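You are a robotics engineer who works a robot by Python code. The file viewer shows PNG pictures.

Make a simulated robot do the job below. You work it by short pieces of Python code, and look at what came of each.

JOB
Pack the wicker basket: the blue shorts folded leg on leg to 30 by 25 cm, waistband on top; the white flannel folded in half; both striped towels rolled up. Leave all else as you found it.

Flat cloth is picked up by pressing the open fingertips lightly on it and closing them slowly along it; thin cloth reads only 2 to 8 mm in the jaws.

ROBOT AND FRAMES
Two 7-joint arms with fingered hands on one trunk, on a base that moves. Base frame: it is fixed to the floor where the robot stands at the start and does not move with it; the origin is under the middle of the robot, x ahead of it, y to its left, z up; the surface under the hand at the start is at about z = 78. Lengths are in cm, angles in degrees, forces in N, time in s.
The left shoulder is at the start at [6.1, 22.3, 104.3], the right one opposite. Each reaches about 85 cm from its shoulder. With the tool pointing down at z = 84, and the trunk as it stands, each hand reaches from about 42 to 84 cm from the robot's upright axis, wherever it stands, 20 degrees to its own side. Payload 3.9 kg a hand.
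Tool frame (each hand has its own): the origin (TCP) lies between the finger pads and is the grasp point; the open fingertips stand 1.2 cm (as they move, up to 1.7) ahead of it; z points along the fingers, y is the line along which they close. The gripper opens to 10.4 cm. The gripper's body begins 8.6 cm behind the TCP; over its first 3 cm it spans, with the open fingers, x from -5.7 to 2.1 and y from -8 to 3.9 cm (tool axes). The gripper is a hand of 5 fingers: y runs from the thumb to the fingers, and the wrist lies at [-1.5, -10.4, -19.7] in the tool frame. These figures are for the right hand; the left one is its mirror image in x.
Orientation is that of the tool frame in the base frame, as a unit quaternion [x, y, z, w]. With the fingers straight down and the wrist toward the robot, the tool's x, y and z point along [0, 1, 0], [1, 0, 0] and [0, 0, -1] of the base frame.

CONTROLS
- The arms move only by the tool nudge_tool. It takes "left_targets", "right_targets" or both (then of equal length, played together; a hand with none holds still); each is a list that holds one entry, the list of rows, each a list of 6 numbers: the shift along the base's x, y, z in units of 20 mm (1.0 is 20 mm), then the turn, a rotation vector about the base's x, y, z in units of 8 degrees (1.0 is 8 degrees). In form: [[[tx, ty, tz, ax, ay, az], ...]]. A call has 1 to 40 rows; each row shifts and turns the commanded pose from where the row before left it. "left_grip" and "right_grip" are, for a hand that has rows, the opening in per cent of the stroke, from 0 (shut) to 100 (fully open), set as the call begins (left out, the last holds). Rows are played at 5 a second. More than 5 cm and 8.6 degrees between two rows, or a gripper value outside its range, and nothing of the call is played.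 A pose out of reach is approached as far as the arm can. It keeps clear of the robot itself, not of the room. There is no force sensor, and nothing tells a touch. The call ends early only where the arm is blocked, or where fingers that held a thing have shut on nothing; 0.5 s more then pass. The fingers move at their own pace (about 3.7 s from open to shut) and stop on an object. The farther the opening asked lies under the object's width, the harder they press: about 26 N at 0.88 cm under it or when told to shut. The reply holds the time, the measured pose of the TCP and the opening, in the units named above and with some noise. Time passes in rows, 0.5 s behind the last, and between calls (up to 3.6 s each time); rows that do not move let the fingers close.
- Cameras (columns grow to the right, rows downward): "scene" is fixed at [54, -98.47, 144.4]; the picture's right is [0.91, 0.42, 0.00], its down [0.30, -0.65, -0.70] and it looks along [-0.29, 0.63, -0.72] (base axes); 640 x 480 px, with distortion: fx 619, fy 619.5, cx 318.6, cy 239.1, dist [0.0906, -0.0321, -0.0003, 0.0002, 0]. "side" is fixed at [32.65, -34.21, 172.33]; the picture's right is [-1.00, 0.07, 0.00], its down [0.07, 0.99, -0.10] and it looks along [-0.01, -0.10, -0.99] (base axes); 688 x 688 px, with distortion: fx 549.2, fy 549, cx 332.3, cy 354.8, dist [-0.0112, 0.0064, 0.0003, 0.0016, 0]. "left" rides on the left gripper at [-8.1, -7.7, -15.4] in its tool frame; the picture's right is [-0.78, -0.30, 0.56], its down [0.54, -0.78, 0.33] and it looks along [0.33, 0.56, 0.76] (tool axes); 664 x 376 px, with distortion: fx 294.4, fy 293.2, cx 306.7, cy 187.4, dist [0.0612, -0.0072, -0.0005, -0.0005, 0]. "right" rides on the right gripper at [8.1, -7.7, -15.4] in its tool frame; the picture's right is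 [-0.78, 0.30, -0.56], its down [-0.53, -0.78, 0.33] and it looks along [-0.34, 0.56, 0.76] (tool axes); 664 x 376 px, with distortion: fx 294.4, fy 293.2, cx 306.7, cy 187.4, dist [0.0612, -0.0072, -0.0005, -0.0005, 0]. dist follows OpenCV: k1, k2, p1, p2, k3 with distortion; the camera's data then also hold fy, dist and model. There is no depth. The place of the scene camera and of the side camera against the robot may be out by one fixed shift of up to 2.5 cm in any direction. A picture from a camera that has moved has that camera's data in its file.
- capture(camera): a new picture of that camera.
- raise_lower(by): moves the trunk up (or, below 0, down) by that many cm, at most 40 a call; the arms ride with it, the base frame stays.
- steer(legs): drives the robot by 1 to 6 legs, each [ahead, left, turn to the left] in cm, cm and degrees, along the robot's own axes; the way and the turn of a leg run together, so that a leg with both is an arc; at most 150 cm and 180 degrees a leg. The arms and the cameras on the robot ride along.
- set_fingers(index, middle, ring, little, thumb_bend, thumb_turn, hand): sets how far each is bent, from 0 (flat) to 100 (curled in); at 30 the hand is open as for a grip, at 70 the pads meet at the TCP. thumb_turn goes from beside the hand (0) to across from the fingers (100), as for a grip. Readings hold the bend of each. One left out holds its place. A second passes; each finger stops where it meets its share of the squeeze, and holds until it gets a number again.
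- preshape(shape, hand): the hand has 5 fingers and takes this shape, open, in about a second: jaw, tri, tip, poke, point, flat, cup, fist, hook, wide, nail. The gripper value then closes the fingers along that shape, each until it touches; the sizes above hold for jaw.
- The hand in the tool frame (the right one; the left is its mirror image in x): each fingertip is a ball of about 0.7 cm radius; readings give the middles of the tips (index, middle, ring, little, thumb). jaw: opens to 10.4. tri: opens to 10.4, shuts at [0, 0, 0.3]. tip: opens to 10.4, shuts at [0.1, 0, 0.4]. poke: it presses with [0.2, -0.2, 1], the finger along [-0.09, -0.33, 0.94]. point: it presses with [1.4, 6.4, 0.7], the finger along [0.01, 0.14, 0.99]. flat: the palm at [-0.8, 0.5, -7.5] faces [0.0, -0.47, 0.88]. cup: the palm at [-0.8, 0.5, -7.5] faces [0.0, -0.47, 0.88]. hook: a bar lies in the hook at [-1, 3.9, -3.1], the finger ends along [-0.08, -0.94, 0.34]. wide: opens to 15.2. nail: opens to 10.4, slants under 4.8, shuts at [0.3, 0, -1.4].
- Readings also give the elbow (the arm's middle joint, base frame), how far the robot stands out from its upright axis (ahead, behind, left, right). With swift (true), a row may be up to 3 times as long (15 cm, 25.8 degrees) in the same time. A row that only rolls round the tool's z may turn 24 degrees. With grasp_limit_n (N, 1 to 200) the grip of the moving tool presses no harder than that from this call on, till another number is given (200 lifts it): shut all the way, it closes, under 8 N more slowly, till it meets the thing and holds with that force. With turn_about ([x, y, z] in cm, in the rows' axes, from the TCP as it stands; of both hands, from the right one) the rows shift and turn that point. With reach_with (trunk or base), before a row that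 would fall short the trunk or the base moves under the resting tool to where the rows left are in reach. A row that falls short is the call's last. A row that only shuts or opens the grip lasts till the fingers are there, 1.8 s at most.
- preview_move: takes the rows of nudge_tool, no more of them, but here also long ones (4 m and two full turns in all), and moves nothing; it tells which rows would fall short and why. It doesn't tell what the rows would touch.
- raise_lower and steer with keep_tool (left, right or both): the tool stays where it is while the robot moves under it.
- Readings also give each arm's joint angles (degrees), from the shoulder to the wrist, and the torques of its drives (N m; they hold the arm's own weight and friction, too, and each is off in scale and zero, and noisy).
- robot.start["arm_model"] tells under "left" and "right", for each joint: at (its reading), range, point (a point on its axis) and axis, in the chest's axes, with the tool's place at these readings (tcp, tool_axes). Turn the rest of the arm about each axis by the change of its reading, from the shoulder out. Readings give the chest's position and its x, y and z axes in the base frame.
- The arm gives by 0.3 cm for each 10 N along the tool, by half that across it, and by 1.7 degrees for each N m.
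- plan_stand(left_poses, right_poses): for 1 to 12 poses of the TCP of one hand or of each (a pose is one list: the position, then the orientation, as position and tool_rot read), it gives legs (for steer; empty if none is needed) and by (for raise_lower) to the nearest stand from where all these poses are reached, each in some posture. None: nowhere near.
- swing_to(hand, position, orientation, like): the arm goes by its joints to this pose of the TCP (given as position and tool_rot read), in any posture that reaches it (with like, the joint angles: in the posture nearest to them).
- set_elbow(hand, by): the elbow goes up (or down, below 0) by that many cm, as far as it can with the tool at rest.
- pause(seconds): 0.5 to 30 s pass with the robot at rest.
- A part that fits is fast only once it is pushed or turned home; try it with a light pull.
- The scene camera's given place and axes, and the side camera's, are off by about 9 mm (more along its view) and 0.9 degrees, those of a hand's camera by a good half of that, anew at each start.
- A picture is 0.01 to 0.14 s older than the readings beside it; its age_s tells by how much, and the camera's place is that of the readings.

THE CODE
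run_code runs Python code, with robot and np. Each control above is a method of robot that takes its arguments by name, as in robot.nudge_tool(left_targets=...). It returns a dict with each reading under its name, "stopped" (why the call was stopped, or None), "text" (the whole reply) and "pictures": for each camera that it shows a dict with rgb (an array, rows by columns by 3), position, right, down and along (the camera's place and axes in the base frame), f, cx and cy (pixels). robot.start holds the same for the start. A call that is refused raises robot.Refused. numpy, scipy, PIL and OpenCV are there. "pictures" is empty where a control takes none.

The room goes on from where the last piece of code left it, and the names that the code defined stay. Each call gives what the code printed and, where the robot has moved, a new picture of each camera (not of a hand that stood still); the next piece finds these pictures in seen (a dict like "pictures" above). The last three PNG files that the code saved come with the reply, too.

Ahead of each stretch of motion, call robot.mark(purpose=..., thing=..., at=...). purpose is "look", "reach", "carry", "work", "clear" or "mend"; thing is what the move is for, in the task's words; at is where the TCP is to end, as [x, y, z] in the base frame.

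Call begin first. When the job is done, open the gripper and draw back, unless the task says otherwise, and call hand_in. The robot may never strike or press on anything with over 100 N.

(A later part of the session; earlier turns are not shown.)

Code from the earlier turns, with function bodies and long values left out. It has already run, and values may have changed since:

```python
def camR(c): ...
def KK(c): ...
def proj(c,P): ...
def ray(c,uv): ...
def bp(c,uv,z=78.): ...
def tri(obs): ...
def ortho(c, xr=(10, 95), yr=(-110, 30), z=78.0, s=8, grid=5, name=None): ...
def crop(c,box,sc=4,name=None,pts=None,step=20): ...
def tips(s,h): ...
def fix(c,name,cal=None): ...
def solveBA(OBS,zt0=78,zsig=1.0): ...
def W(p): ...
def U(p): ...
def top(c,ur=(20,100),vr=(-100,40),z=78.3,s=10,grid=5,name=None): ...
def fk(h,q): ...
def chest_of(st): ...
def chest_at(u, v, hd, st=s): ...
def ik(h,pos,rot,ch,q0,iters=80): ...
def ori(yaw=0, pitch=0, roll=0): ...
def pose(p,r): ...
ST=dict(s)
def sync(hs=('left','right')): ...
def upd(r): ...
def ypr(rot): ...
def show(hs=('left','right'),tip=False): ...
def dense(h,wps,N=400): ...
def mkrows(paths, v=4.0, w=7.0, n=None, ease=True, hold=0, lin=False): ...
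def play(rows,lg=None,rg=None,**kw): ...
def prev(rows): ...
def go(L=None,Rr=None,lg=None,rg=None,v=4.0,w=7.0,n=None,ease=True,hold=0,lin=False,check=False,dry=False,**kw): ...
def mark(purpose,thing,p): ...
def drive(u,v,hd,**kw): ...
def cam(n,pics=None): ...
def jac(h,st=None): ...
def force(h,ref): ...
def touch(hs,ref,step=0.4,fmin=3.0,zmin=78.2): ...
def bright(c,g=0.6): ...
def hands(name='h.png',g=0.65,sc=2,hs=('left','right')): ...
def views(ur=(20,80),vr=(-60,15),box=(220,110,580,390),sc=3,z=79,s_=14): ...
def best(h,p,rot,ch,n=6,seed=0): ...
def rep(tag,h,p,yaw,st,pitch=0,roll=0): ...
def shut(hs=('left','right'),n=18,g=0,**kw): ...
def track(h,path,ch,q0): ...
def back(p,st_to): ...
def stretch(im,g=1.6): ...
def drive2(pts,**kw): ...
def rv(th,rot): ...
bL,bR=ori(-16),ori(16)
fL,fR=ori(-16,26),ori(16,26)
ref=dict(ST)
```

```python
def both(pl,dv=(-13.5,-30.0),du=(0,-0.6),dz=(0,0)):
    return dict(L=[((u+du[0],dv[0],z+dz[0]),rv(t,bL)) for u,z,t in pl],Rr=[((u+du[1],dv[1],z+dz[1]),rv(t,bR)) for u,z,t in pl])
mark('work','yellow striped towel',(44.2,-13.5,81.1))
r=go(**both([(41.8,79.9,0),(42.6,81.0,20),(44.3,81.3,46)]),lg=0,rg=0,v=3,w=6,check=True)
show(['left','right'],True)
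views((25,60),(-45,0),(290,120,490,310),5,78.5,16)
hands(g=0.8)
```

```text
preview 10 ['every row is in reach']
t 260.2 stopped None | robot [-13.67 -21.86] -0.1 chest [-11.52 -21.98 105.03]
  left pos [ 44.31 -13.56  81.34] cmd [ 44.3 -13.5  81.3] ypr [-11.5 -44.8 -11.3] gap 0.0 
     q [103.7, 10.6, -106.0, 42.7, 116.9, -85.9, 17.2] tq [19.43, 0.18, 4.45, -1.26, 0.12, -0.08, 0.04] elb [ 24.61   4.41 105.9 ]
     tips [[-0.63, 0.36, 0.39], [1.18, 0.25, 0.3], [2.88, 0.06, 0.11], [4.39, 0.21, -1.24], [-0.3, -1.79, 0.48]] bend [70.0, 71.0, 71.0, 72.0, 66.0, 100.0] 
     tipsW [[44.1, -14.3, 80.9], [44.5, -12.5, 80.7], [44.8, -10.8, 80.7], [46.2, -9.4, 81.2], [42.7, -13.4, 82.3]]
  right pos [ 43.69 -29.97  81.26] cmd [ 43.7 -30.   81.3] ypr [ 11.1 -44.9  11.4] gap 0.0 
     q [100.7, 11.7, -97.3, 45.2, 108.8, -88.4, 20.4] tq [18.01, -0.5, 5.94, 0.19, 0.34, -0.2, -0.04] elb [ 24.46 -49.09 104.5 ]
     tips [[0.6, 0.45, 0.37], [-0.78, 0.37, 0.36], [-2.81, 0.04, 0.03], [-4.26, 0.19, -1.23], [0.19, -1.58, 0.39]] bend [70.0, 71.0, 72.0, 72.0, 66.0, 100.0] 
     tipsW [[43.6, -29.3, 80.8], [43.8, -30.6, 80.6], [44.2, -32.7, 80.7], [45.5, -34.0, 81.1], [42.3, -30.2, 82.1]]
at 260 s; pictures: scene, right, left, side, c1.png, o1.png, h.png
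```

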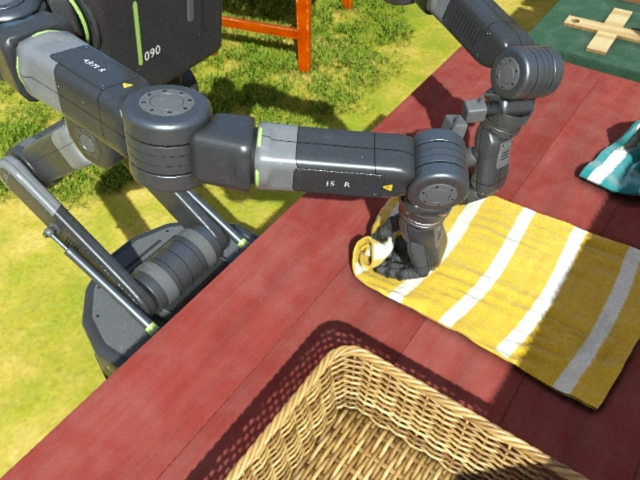

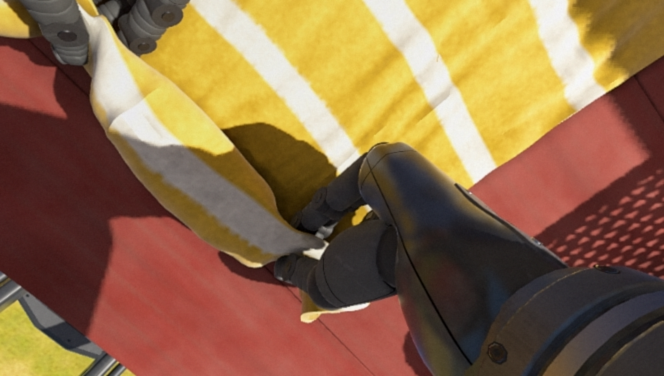

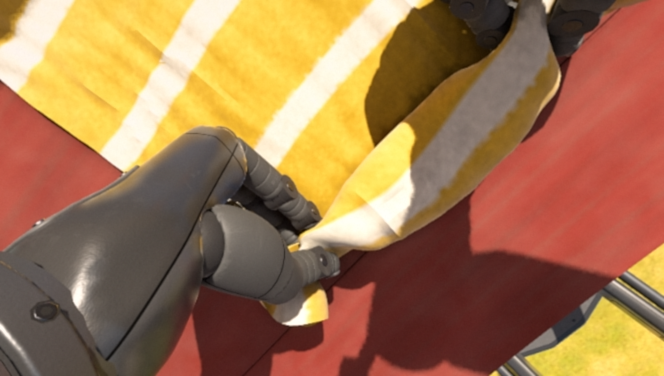

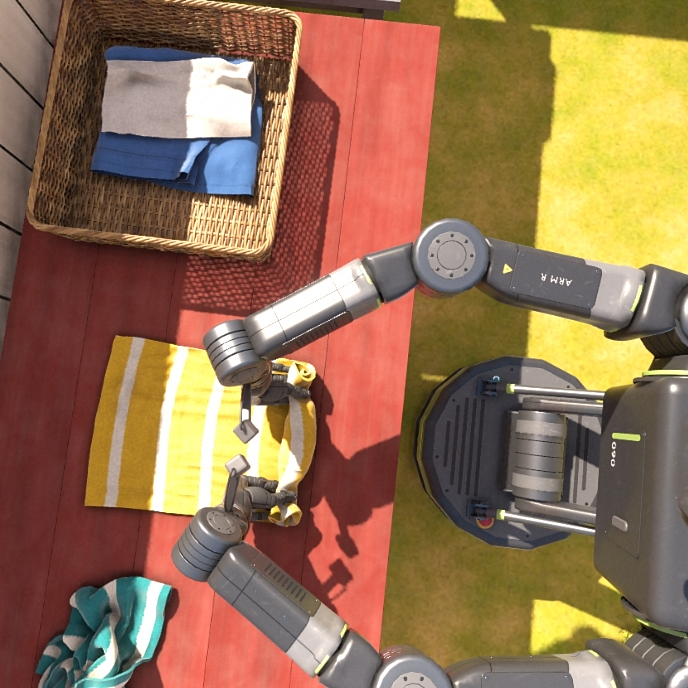

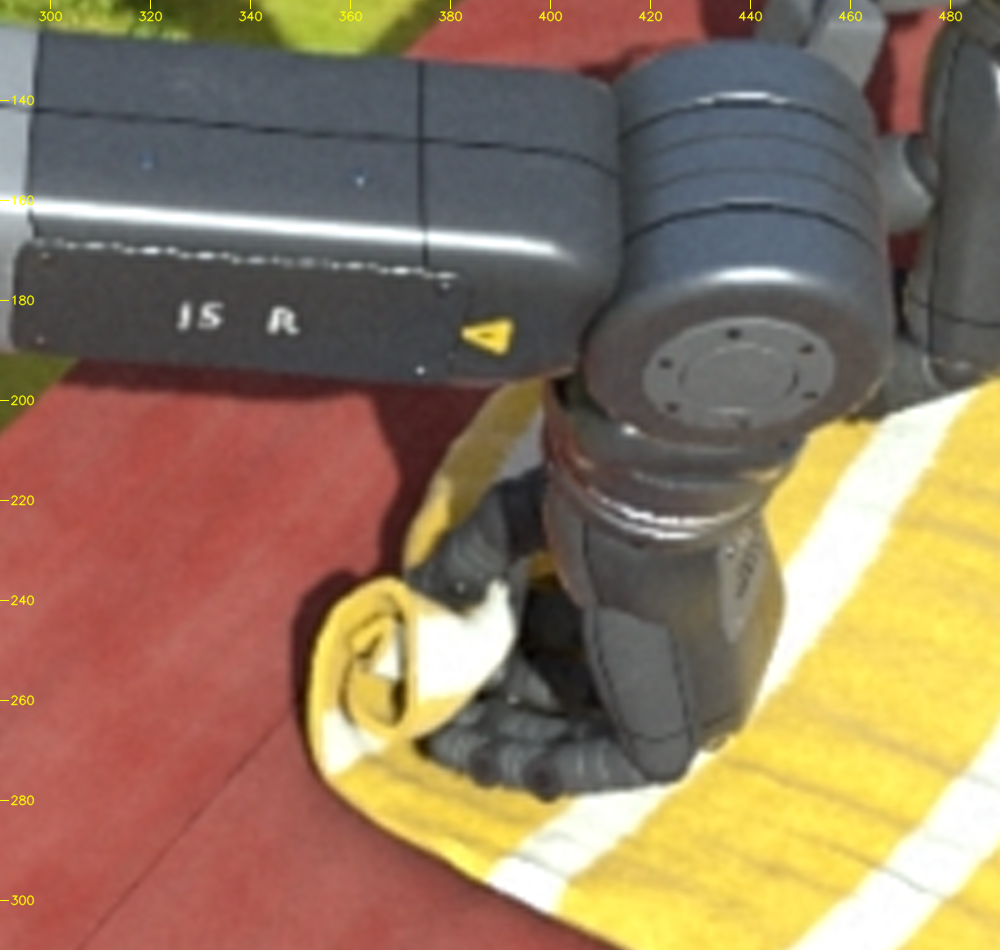

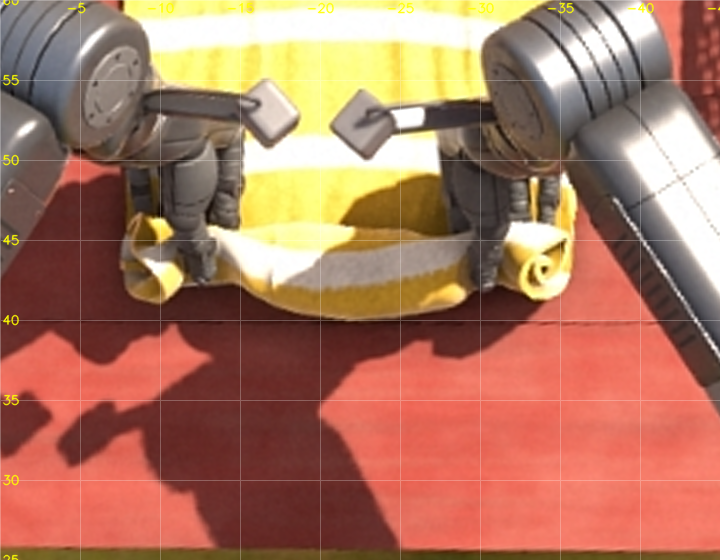

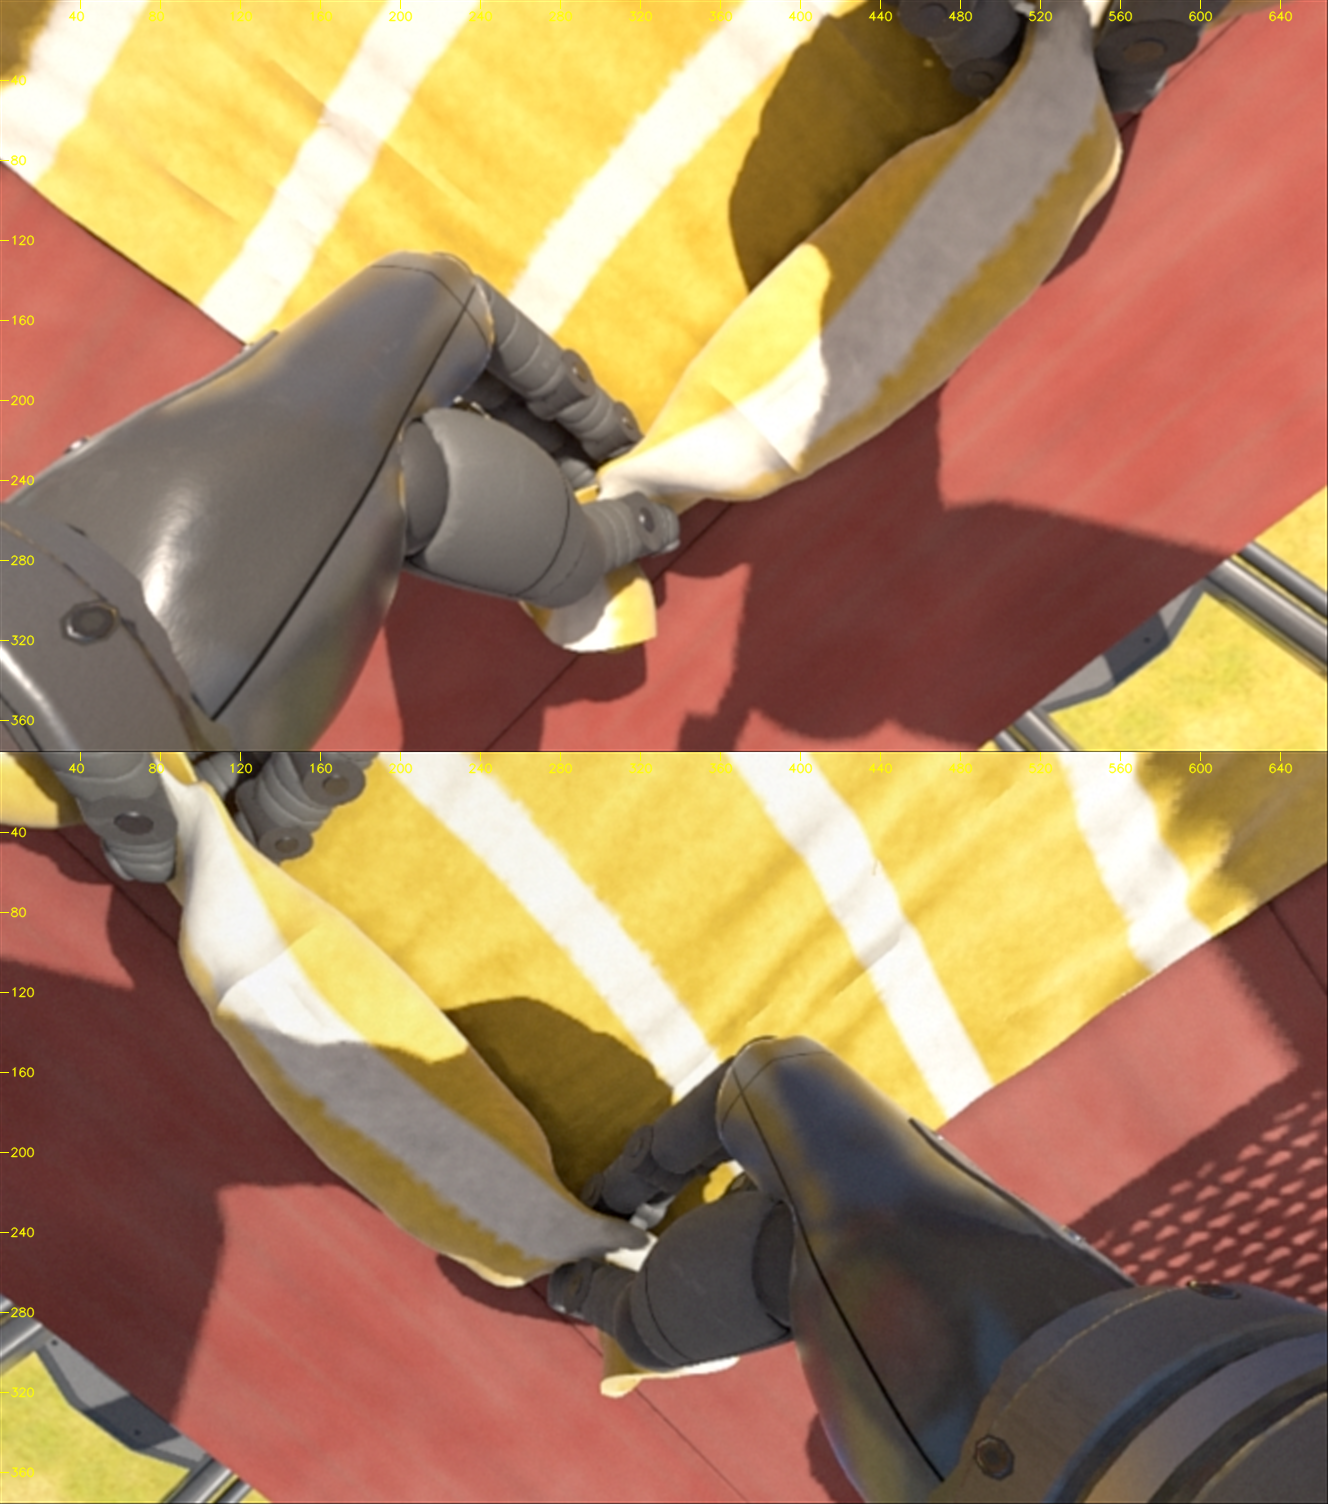

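```python
mark('work','yellow striped towel',(49.2,-13.5,81.8))
r=go(**both([(45.8,81.7,36),(47.5,81.7,24),(49.2,81.8,8),(49.2,84.5,-2),(46.5,85.5,-8)]),lg=70,rg=70,v=2.2,w=5,check=True)
show(['left','right'],True)
views((25,60),(-45,0),(310,130,510,320),5,78.5,16)
hands(g=0.8)
```

```text
preview 13 ['every row is in reach']
t 263.3 stopped None | robot [-13.67 -21.86] -0.1 chest [-11.59 -21.98 105.04]
  left pos [ 46.5  -13.56  85.53] cmd [ 46.5 -13.5  85.5] ypr [-15.9   7.7   2.2] gap 7.19 
     q [121.3, 30.7, -119.2, 101.7, 58.2, -47.7, 72.8] tq [15.71, -0.12, 7.46, -1.44, -0.73, 0.16, 0.08] elb [ 19.53  15.48 114.  ]
     tips [[-0.64, 4.44, 0.41], [1.2, 4.38, 0.41], [2.81, 4.39, 0.01], [4.37, 4.44, -1.22], [-0.06, -4.37, 0.33]] bend [42.0, 42.0, 42.0, 42.0, 42.0, 99.0] 
     tipsW [[50.6, -15.4, 85.7], [51.1, -13.6, 85.8], [51.5, -12.1, 86.2], [51.8, -10.6, 87.5], [42.4, -12.4, 84.6]]
  right pos [ 45.85 -30.03  85.43] cmd [ 45.9 -30.   85.5] ypr [16.   7.7 -2.3] gap 7.38 
     q [113.5, 33.1, -108.6, 102.9, 55.1, -55.0, 68.7] tq [15.4, -1.06, 8.08, -0.37, -0.78, 0.19, -0.01] elb [ 19.77 -60.63 110.4 ]
     tips [[0.6, 4.28, 0.34], [-1.07, 4.43, 0.41], [-2.77, 4.37, 0.06], [-4.19, 4.55, -1.45], [-0.08, -4.44, 0.22]] bend [42.0, 42.0, 42.0, 42.0, 41.0, 99.0] 
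     tipsW [[49.8, -28.3, 85.6], [50.4, -29.8, 85.7], [50.8, -31.5, 86.1], [51.1, -32.8, 87.6], [41.7, -31.3, 84.6]]
at 263 s; pictures: scene, right, left, side, c1.png, o1.png, h.png
```

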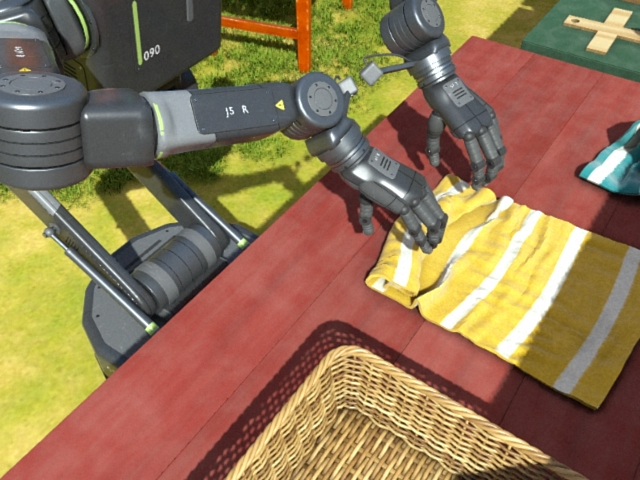

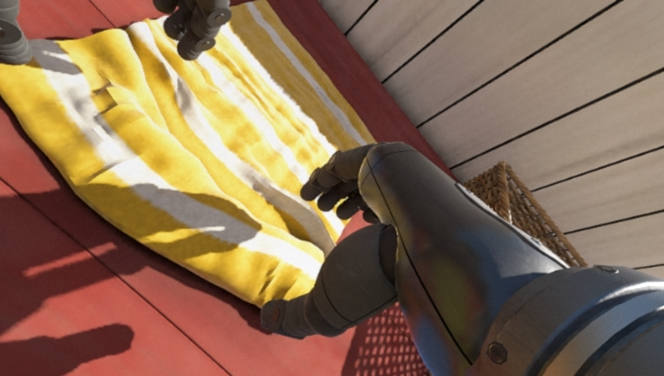

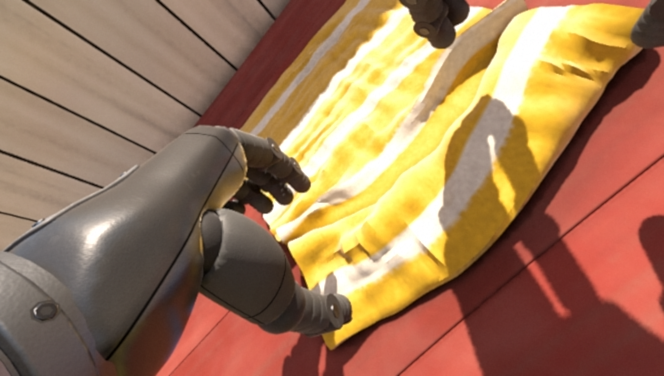

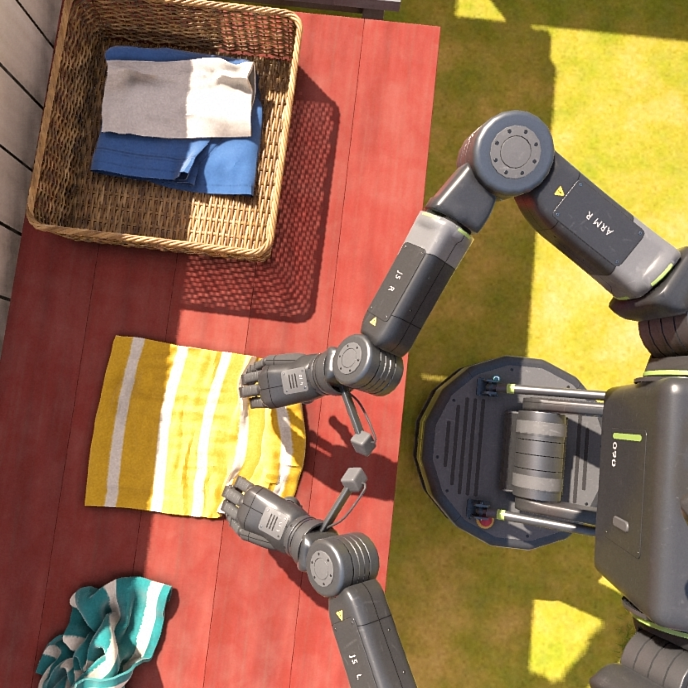

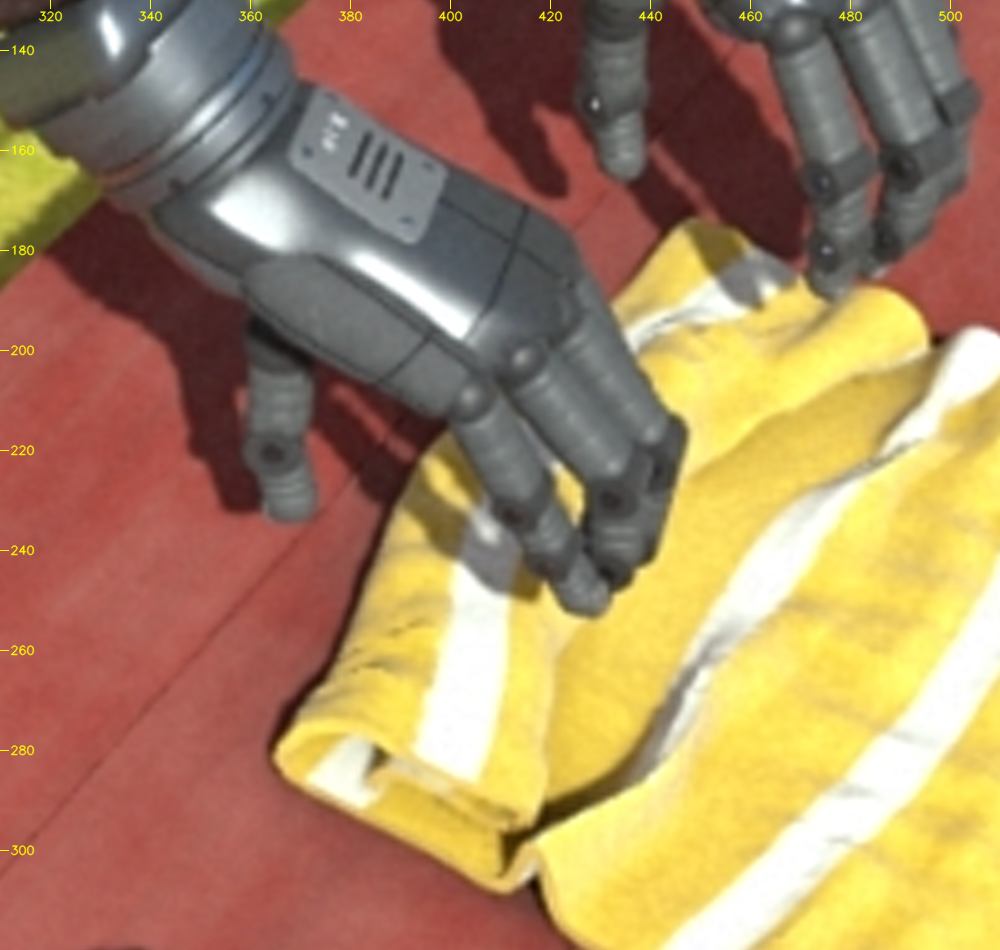

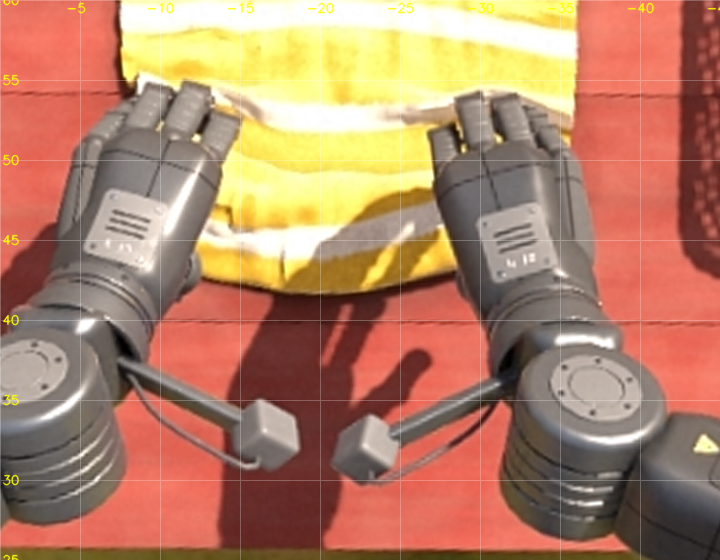

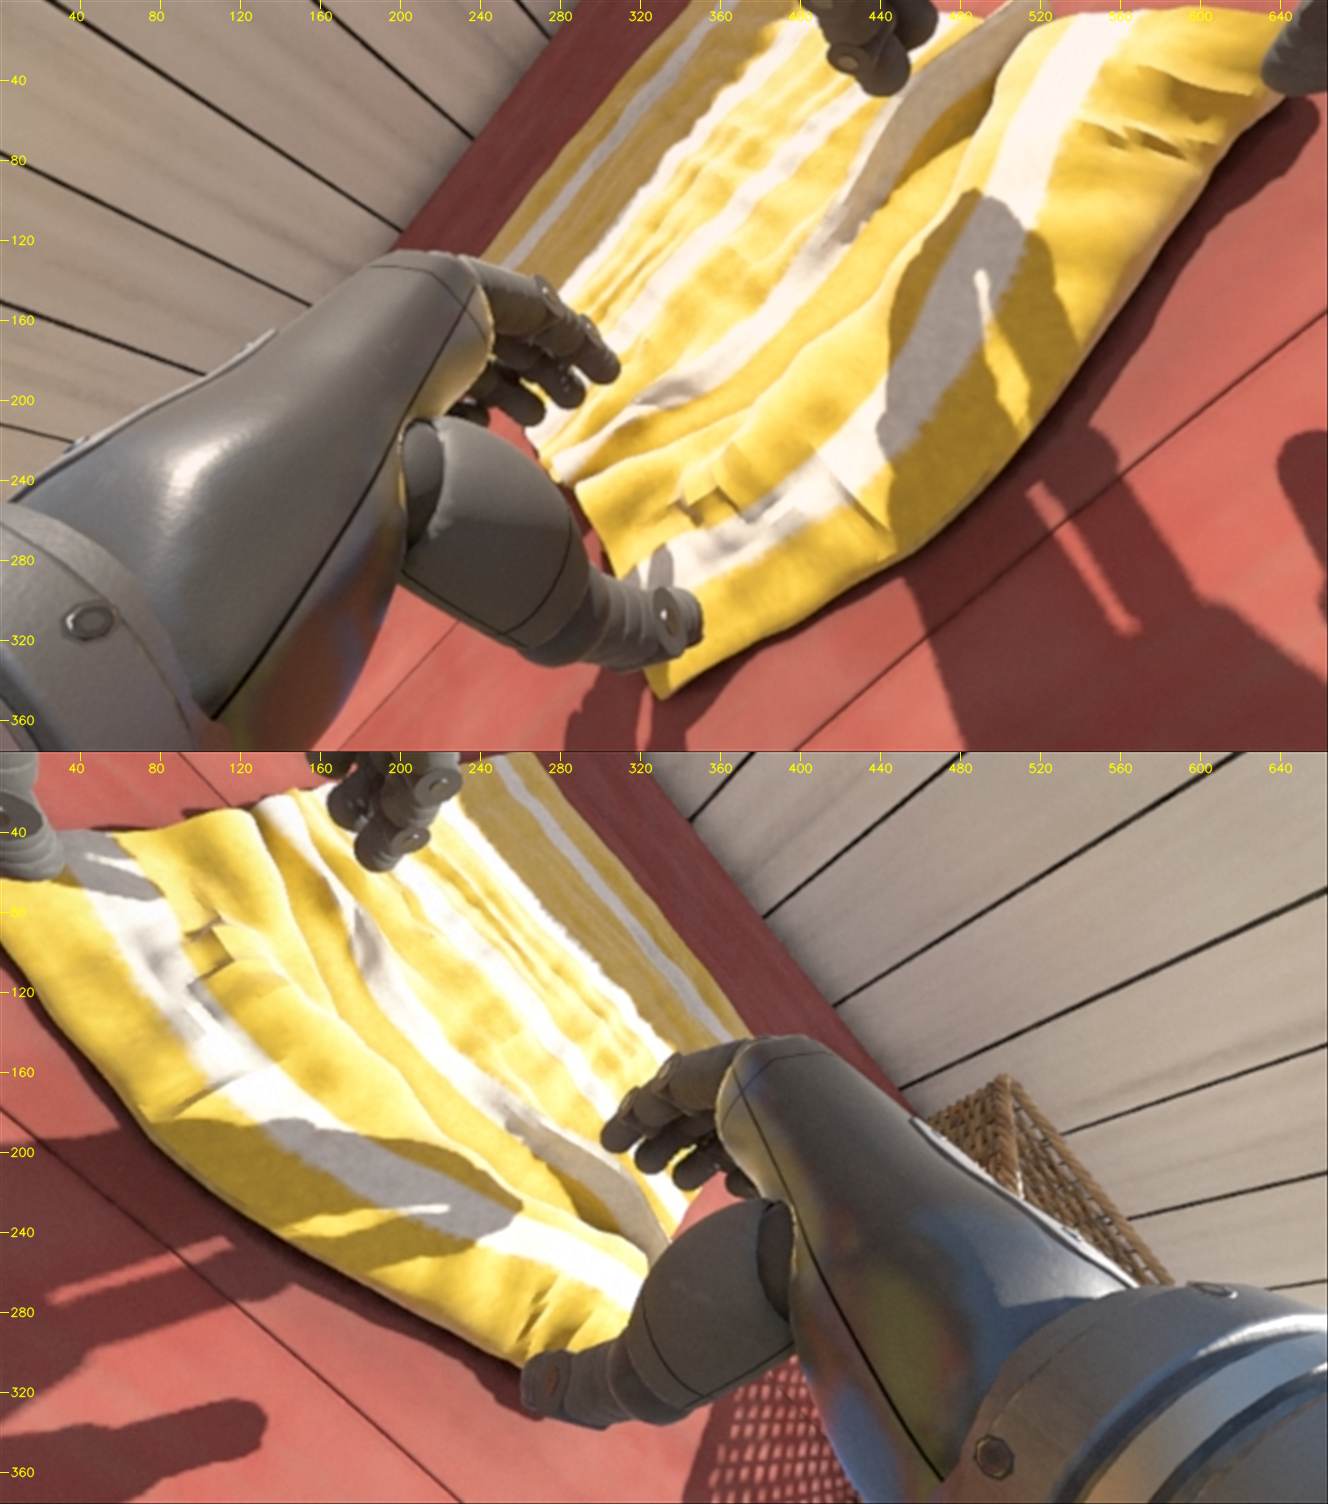

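```python
mark('mend','yellow striped towel',(41,-13.5,79.9))
ref=None
r=go(**both([(44.5,82,1),(44.3,79.85,3)],du=(0,-0.4)),v=2.2)
print([ST[h+'_joint torques'] for h in ('left','right')]);show(['left','right'],True)
r=go(**both([(41.0,79.85,3)],du=(0,-0.8)),v=1.0)
r=go(**both([(41.2,82.2,2),(43.4,82.6,0)],du=(0,-0.6)),v=2,lg=88,rg=88)
show(['left','right'],True)
views((25,60),(-45,0),(310,130,510,320),5,78.5,16)
hands(g=0.8)
```

```text
[[12.54, -1.44, 4.58, -0.71, 0.01, 0.14, 0.02], [11.34, -1.07, 5.13, 0.37, -0.04, -0.03, 0.04]]
t 264.6 stopped None | robot [-13.67 -21.86] -0.1 chest [-11.82 -21.97 105.18]
  left pos [ 44.32 -13.51  80.23] cmd [ 44.3  -13.5   79.85] ypr [-16.1  -2.3  -0.6] gap 7.22 
     q [117.5, 28.5, -121.6, 97.5, 68.9, -45.3, 66.4] tq [12.54, -1.44, 4.58, -0.71, 0.01, 0.14, 0.02] elb [ 20.65  14.36 112.4 ]
     tips [[-0.64, 4.44, 0.41], [1.1, 4.45, 0.35], [2.81, 4.39, 0.01], [4.37, 4.44, -1.22], [-0.06, -4.37, 0.33]] bend [42.0, 42.0, 42.0, 42.0, 42.0, 99.0] 
     tipsW [[48.4, -15.4, 79.7], [48.9, -13.7, 79.7], [49.3, -12.0, 80.0], [49.8, -10.5, 81.2], [40.1, -12.4, 80.1]]
  right pos [ 43.87 -29.92  80.18] cmd [ 43.9  -30.    79.85] ypr [16.2 -2.3  0.7] gap 7.35 
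     q [109.2, 31.3, -109.9, 98.1, 64.3, -53.3, 63.0] tq [11.34, -1.07, 5.13, 0.37, -0.04, -0.03, 0.04] elb [ 20.63 -59.76 108.5 ]
     tips [[0.6, 4.28, 0.34], [-1.06, 4.42, 0.38], [-2.77, 4.37, 0.06], [-4.19, 4.55, -1.45], [-0.08, -4.44, 0.22]] bend [42.0, 42.0, 42.0, 42.0, 41.0, 99.0] 
     tipsW [[47.8, -28.1, 79.7], [48.4, -29.7, 79.6], [48.8, -31.4, 79.9], [49.5, -32.7, 81.4], [39.6, -31.2, 80.1]]
t 267.9 stopped None | robot [-13.67 -21.86] -0.1 chest [-11.58 -21.98 104.99]
  left pos [ 43.41 -13.54  82.61] cmd [ 43.4 -13.5  82.6] ypr [-16.1   0.2   0. ] gap 9.36 
     q [121.2, 30.3, -121.3, 102.8, 66.3, -47.2, 70.1] tq [15.23, -0.93, 6.97, -1.66, -0.6, 0.39, -0.02] elb [ 19.76  15.32 113.9 ]
     tips [[-0.57, 4.95, 0.54], [1.04, 5.34, 0.46], [2.76, 5.3, 0.0], [4.29, 5.27, -1.72], [0.0, -5.37, 0.3]] bend [35.0, 34.0, 35.0, 36.0, 35.0, 98.0] 
     tipsW [[48.0, -15.5, 82.1], [48.8, -14.0, 82.2], [49.3, -12.4, 82.6], [49.7, -10.9, 84.3], [38.2, -12.0, 82.3]]
  right pos [ 42.74 -30.03  82.61] cmd [ 42.8 -30.   82.6] ypr [16.2  0.   0.2] gap 9.3 
     q [112.7, 33.4, -109.5, 103.8, 62.6, -55.6, 66.4] tq [14.5, -0.49, 7.91, -0.02, -0.8, 0.19, 0.07] elb [ 19.9  -60.81 109.8 ]
     tips [[0.64, 5.27, 0.38], [-1.08, 5.42, 0.39], [-2.72, 5.34, 0.0], [-4.3, 5.31, -1.74], [0.03, -5.43, 0.25]] bend [35.0, 34.0, 35.0, 35.0, 34.0, 98.0] 
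     tipsW [[47.6, -27.9, 82.2], [48.2, -29.5, 82.2], [48.6, -31.1, 82.6], [49.0, -32.7, 84.3], [37.5, -31.5, 82.4]]
at 268 s; pictures: scene, right, left, side, c1.png, o1.png, h.png
```

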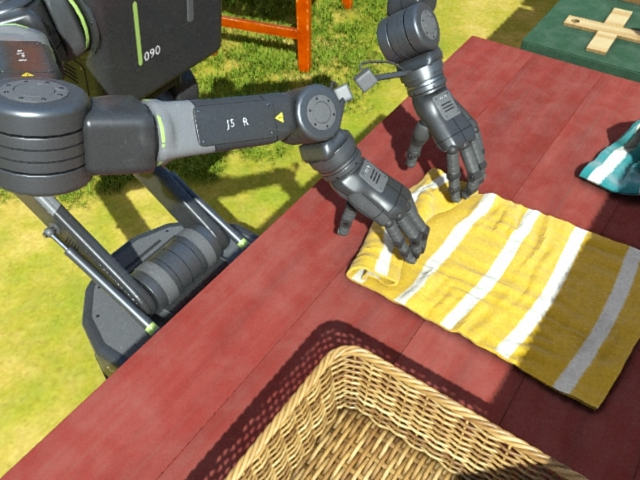

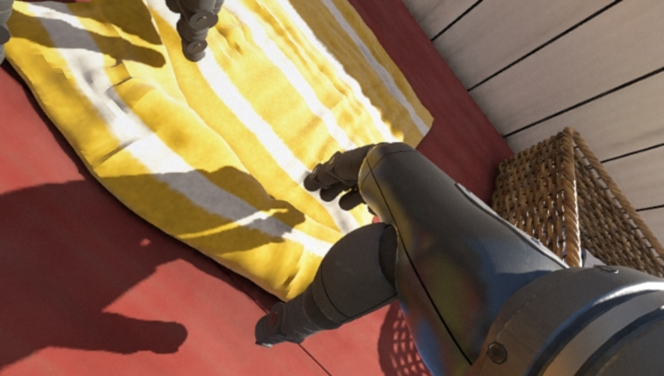

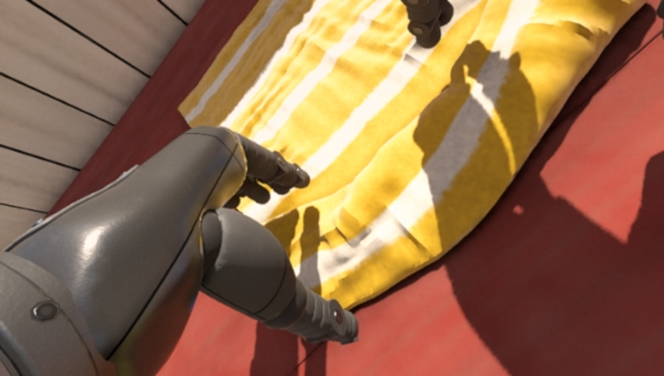

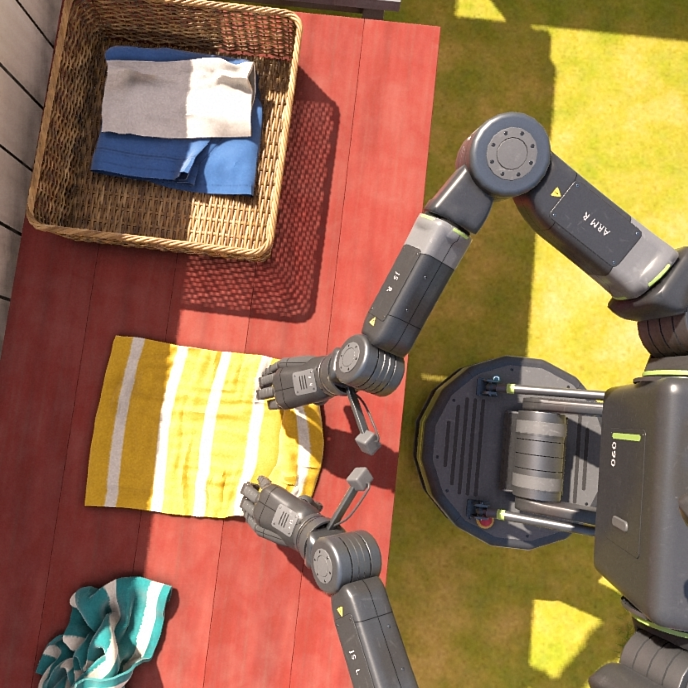

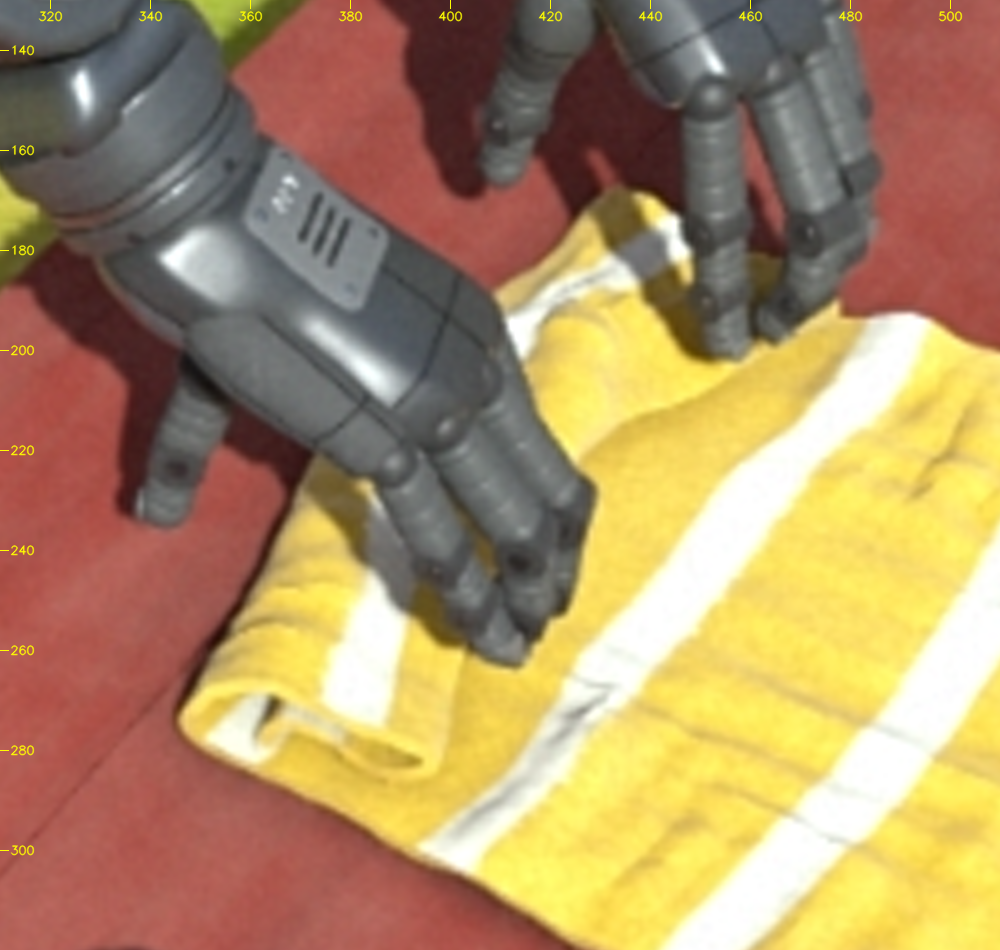

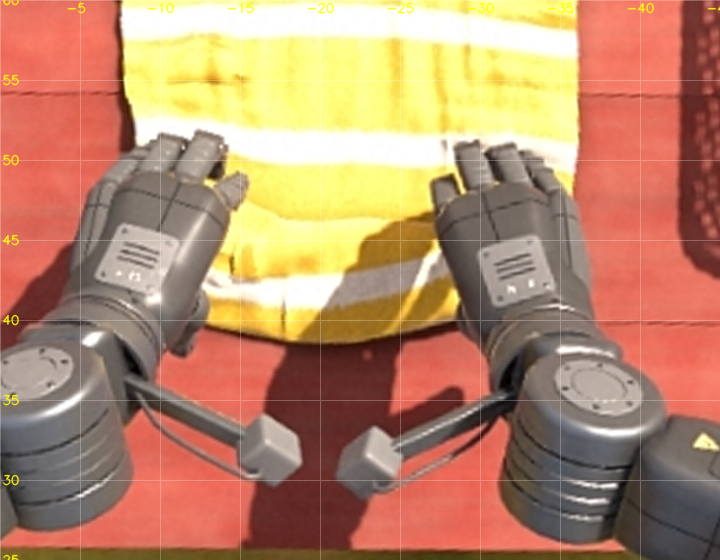

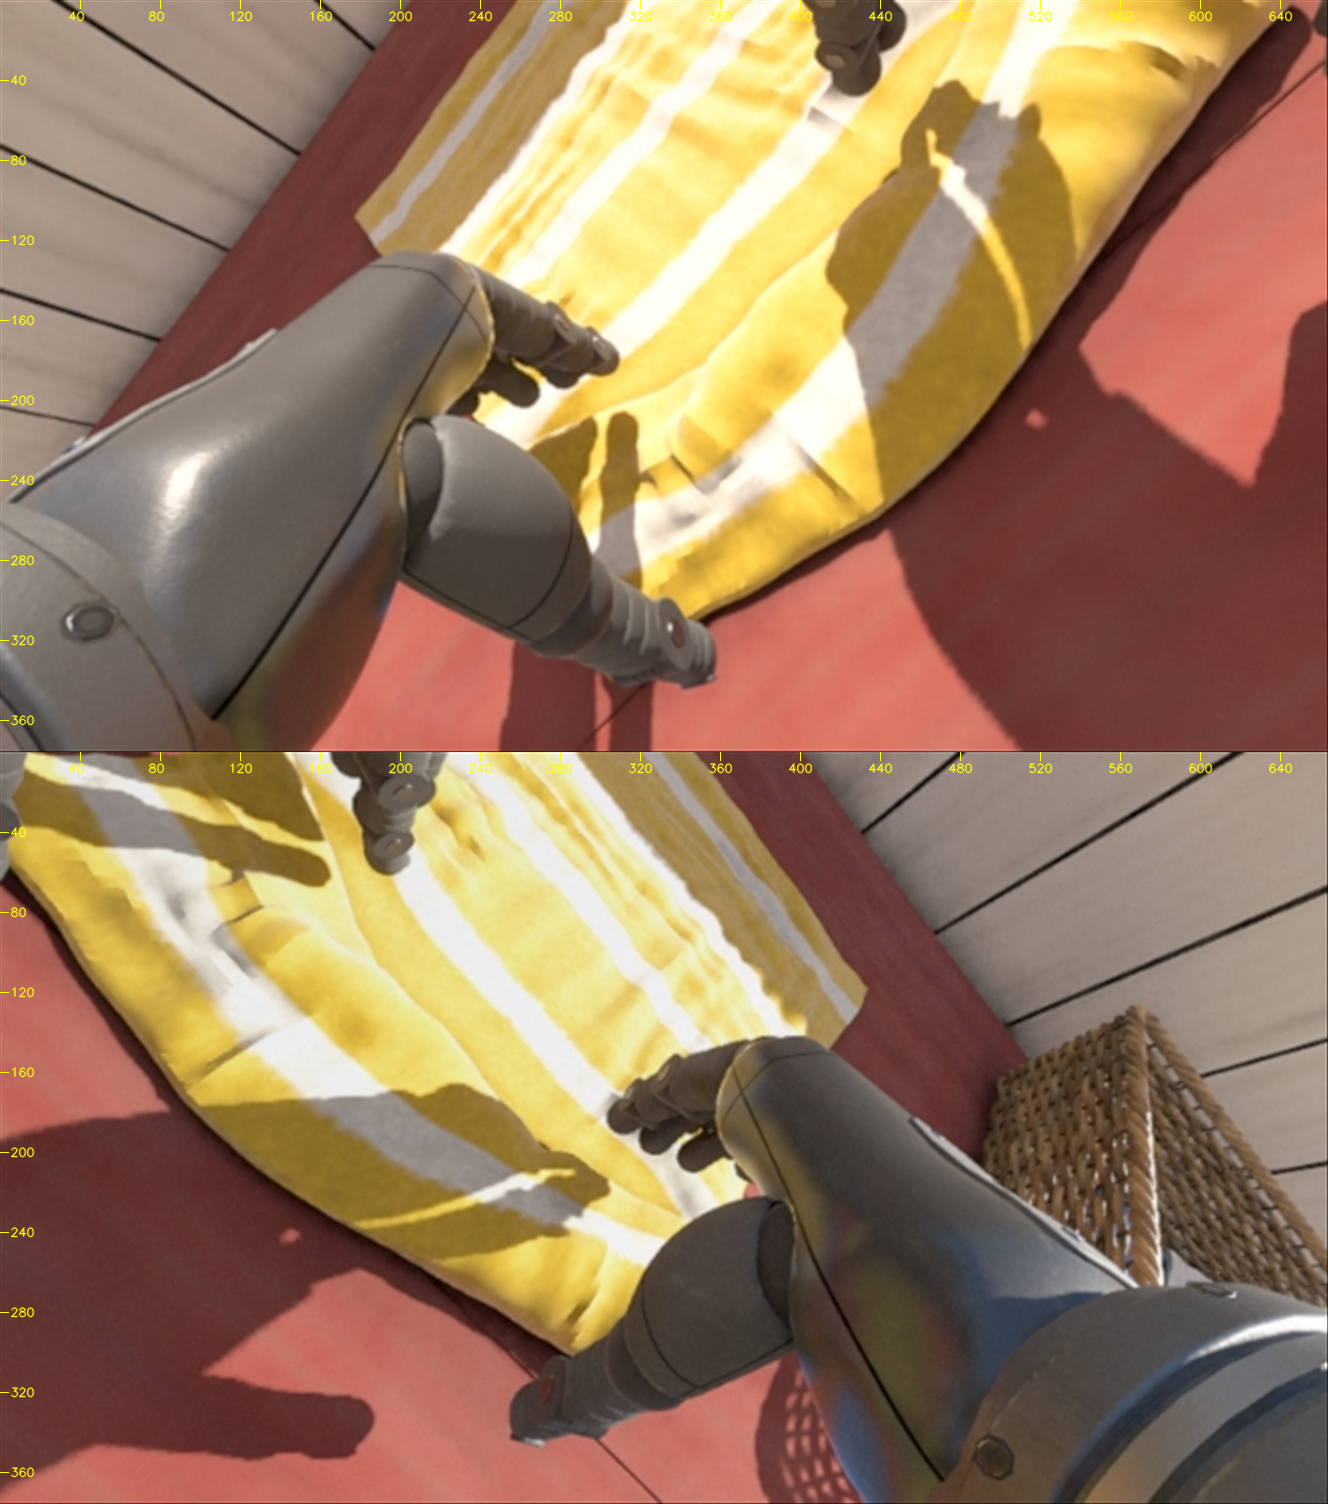

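```python
bL,bR=ori(-26),ori(26)
DV=(-15.4,-28.4)
mark('work','yellow striped towel',(41,-15.4,79.7))
r=go(**both([(43.0,82.0,0),(43.0,79.72,-1)],dv=DV,du=(0,-0.3)),v=1.5,w=4,lg=96,rg=96,check=True)
show(['left','right'],True);ref=dict(ST)
r=go(**both([(40.9,79.72,-2)],dv=DV,du=(0,-0.2)),lg=22,rg=22,n=13,ease=False)
show(['left','right'],True);print(force('left',ref),force('right',ref))
views((25,60),(-45,0),(300,130,500,320),5,78.5,16)
hands(g=0.8)
```

```text
preview 5 ['every row is in reach']
t 269.5 stopped None | robot [-13.67 -21.86] -0.1 chest [-11.59 -21.98 104.99]
  left pos [ 42.92 -15.46  79.7 ] cmd [ 43.   -15.4   79.72] ypr [-26.1   1.1   0.4] gap 9.61 
     q [116.6, 29.8, -120.9, 101.9, 62.6, -41.0, 63.5] tq [15.38, -0.11, 7.52, -0.91, -0.55, 0.31, 0.05] elb [ 20.52  15.05 111.6 ]
     tips [[-0.49, 5.68, 0.42], [1.01, 5.67, 0.4], [2.83, 5.69, 0.02], [4.37, 5.63, -1.74], [-0.03, -5.76, 0.15]] bend [32.0, 31.0, 32.0, 32.0, 35.0, 98.0] 
     tipsW [[47.8, -18.4, 79.4], [48.5, -17.0, 79.4], [49.3, -15.4, 79.8], [49.9, -14.0, 81.6], [37.7, -12.9, 79.4]]
  right pos [ 42.57 -28.37  79.71] cmd [ 42.7  -28.4   79.72] ypr [25.9  0.8 -0.7] gap 9.64 
     q [108.5, 32.5, -109.8, 102.3, 60.3, -49.1, 58.4] tq [14.62, -0.9, 7.89, 0.09, -0.64, 0.29, 0.01] elb [ 20.44 -60.4  107.8 ]
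     tips [[0.6, 5.67, 0.22], [-1.09, 5.59, 0.41], [-2.71, 5.75, -0.04], [-4.22, 5.25, -1.75], [0.05, -5.7, 0.15]] bend [32.0, 32.0, 32.0, 35.0, 33.0, 98.0] 
     tipsW [[47.4, -25.4, 79.6], [48.1, -26.9, 79.4], [48.9, -28.3, 79.9], [49.1, -29.9, 81.6], [37.4, -30.8, 79.5]]
t 272.6 stopped None | robot [-13.67 -21.86] -0.1 chest [-11.63 -21.98 105.06]
  left pos [ 40.85 -15.41  79.69] cmd [ 40.9  -15.4   79.72] ypr [-26.1   2.    0.9] gap 1.86 
     q [117.0, 31.3, -121.2, 107.4, 56.8, -43.2, 69.4] tq [15.11, -0.04, 6.65, -0.97, -0.41, 0.16, -0.01] elb [ 20.08  15.78 111.8 ]
     tips [[-0.6, 1.7, 0.4], [1.1, 1.52, 0.39], [2.81, 0.97, 0.18], [4.37, 1.33, -1.25], [-0.02, -1.69, 0.29]] bend [63.0, 64.0, 67.0, 68.0, 62.0, 100.0] 
     tipsW [[42.1, -16.7, 79.3], [42.7, -15.1, 79.4], [43.0, -13.3, 79.6], [43.9, -12.1, 81.1], [39.3, -14.7, 79.3]]
  right pos [ 40.62 -28.37  79.75] cmd [ 40.7  -28.4   79.72] ypr [25.9  1.9 -1. ] gap 1.64 
     q [108.7, 34.1, -110.3, 107.6, 55.7, -50.6, 63.4] tq [14.03, -0.47, 7.43, 0.33, -0.49, 0.16, -0.04] elb [ 19.98 -61.2  108.  ]
     tips [[0.55, 1.43, 0.41], [-1.08, 1.47, 0.46], [-2.77, 0.81, -0.03], [-4.25, 0.96, -1.21], [0.01, -1.63, 0.31]] bend [65.0, 64.0, 69.0, 69.0, 62.0, 100.0] 
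     tipsW [[41.7, -27.3, 79.4], [42.4, -28.7, 79.4], [42.6, -30.5, 79.9], [43.3, -31.8, 81.1], [39.2, -29.1, 79.4]]
1.185007466603161 1.203103282964308
at 273 s; pictures: scene, right, left, side, c1.png, o1.png, h.png
```

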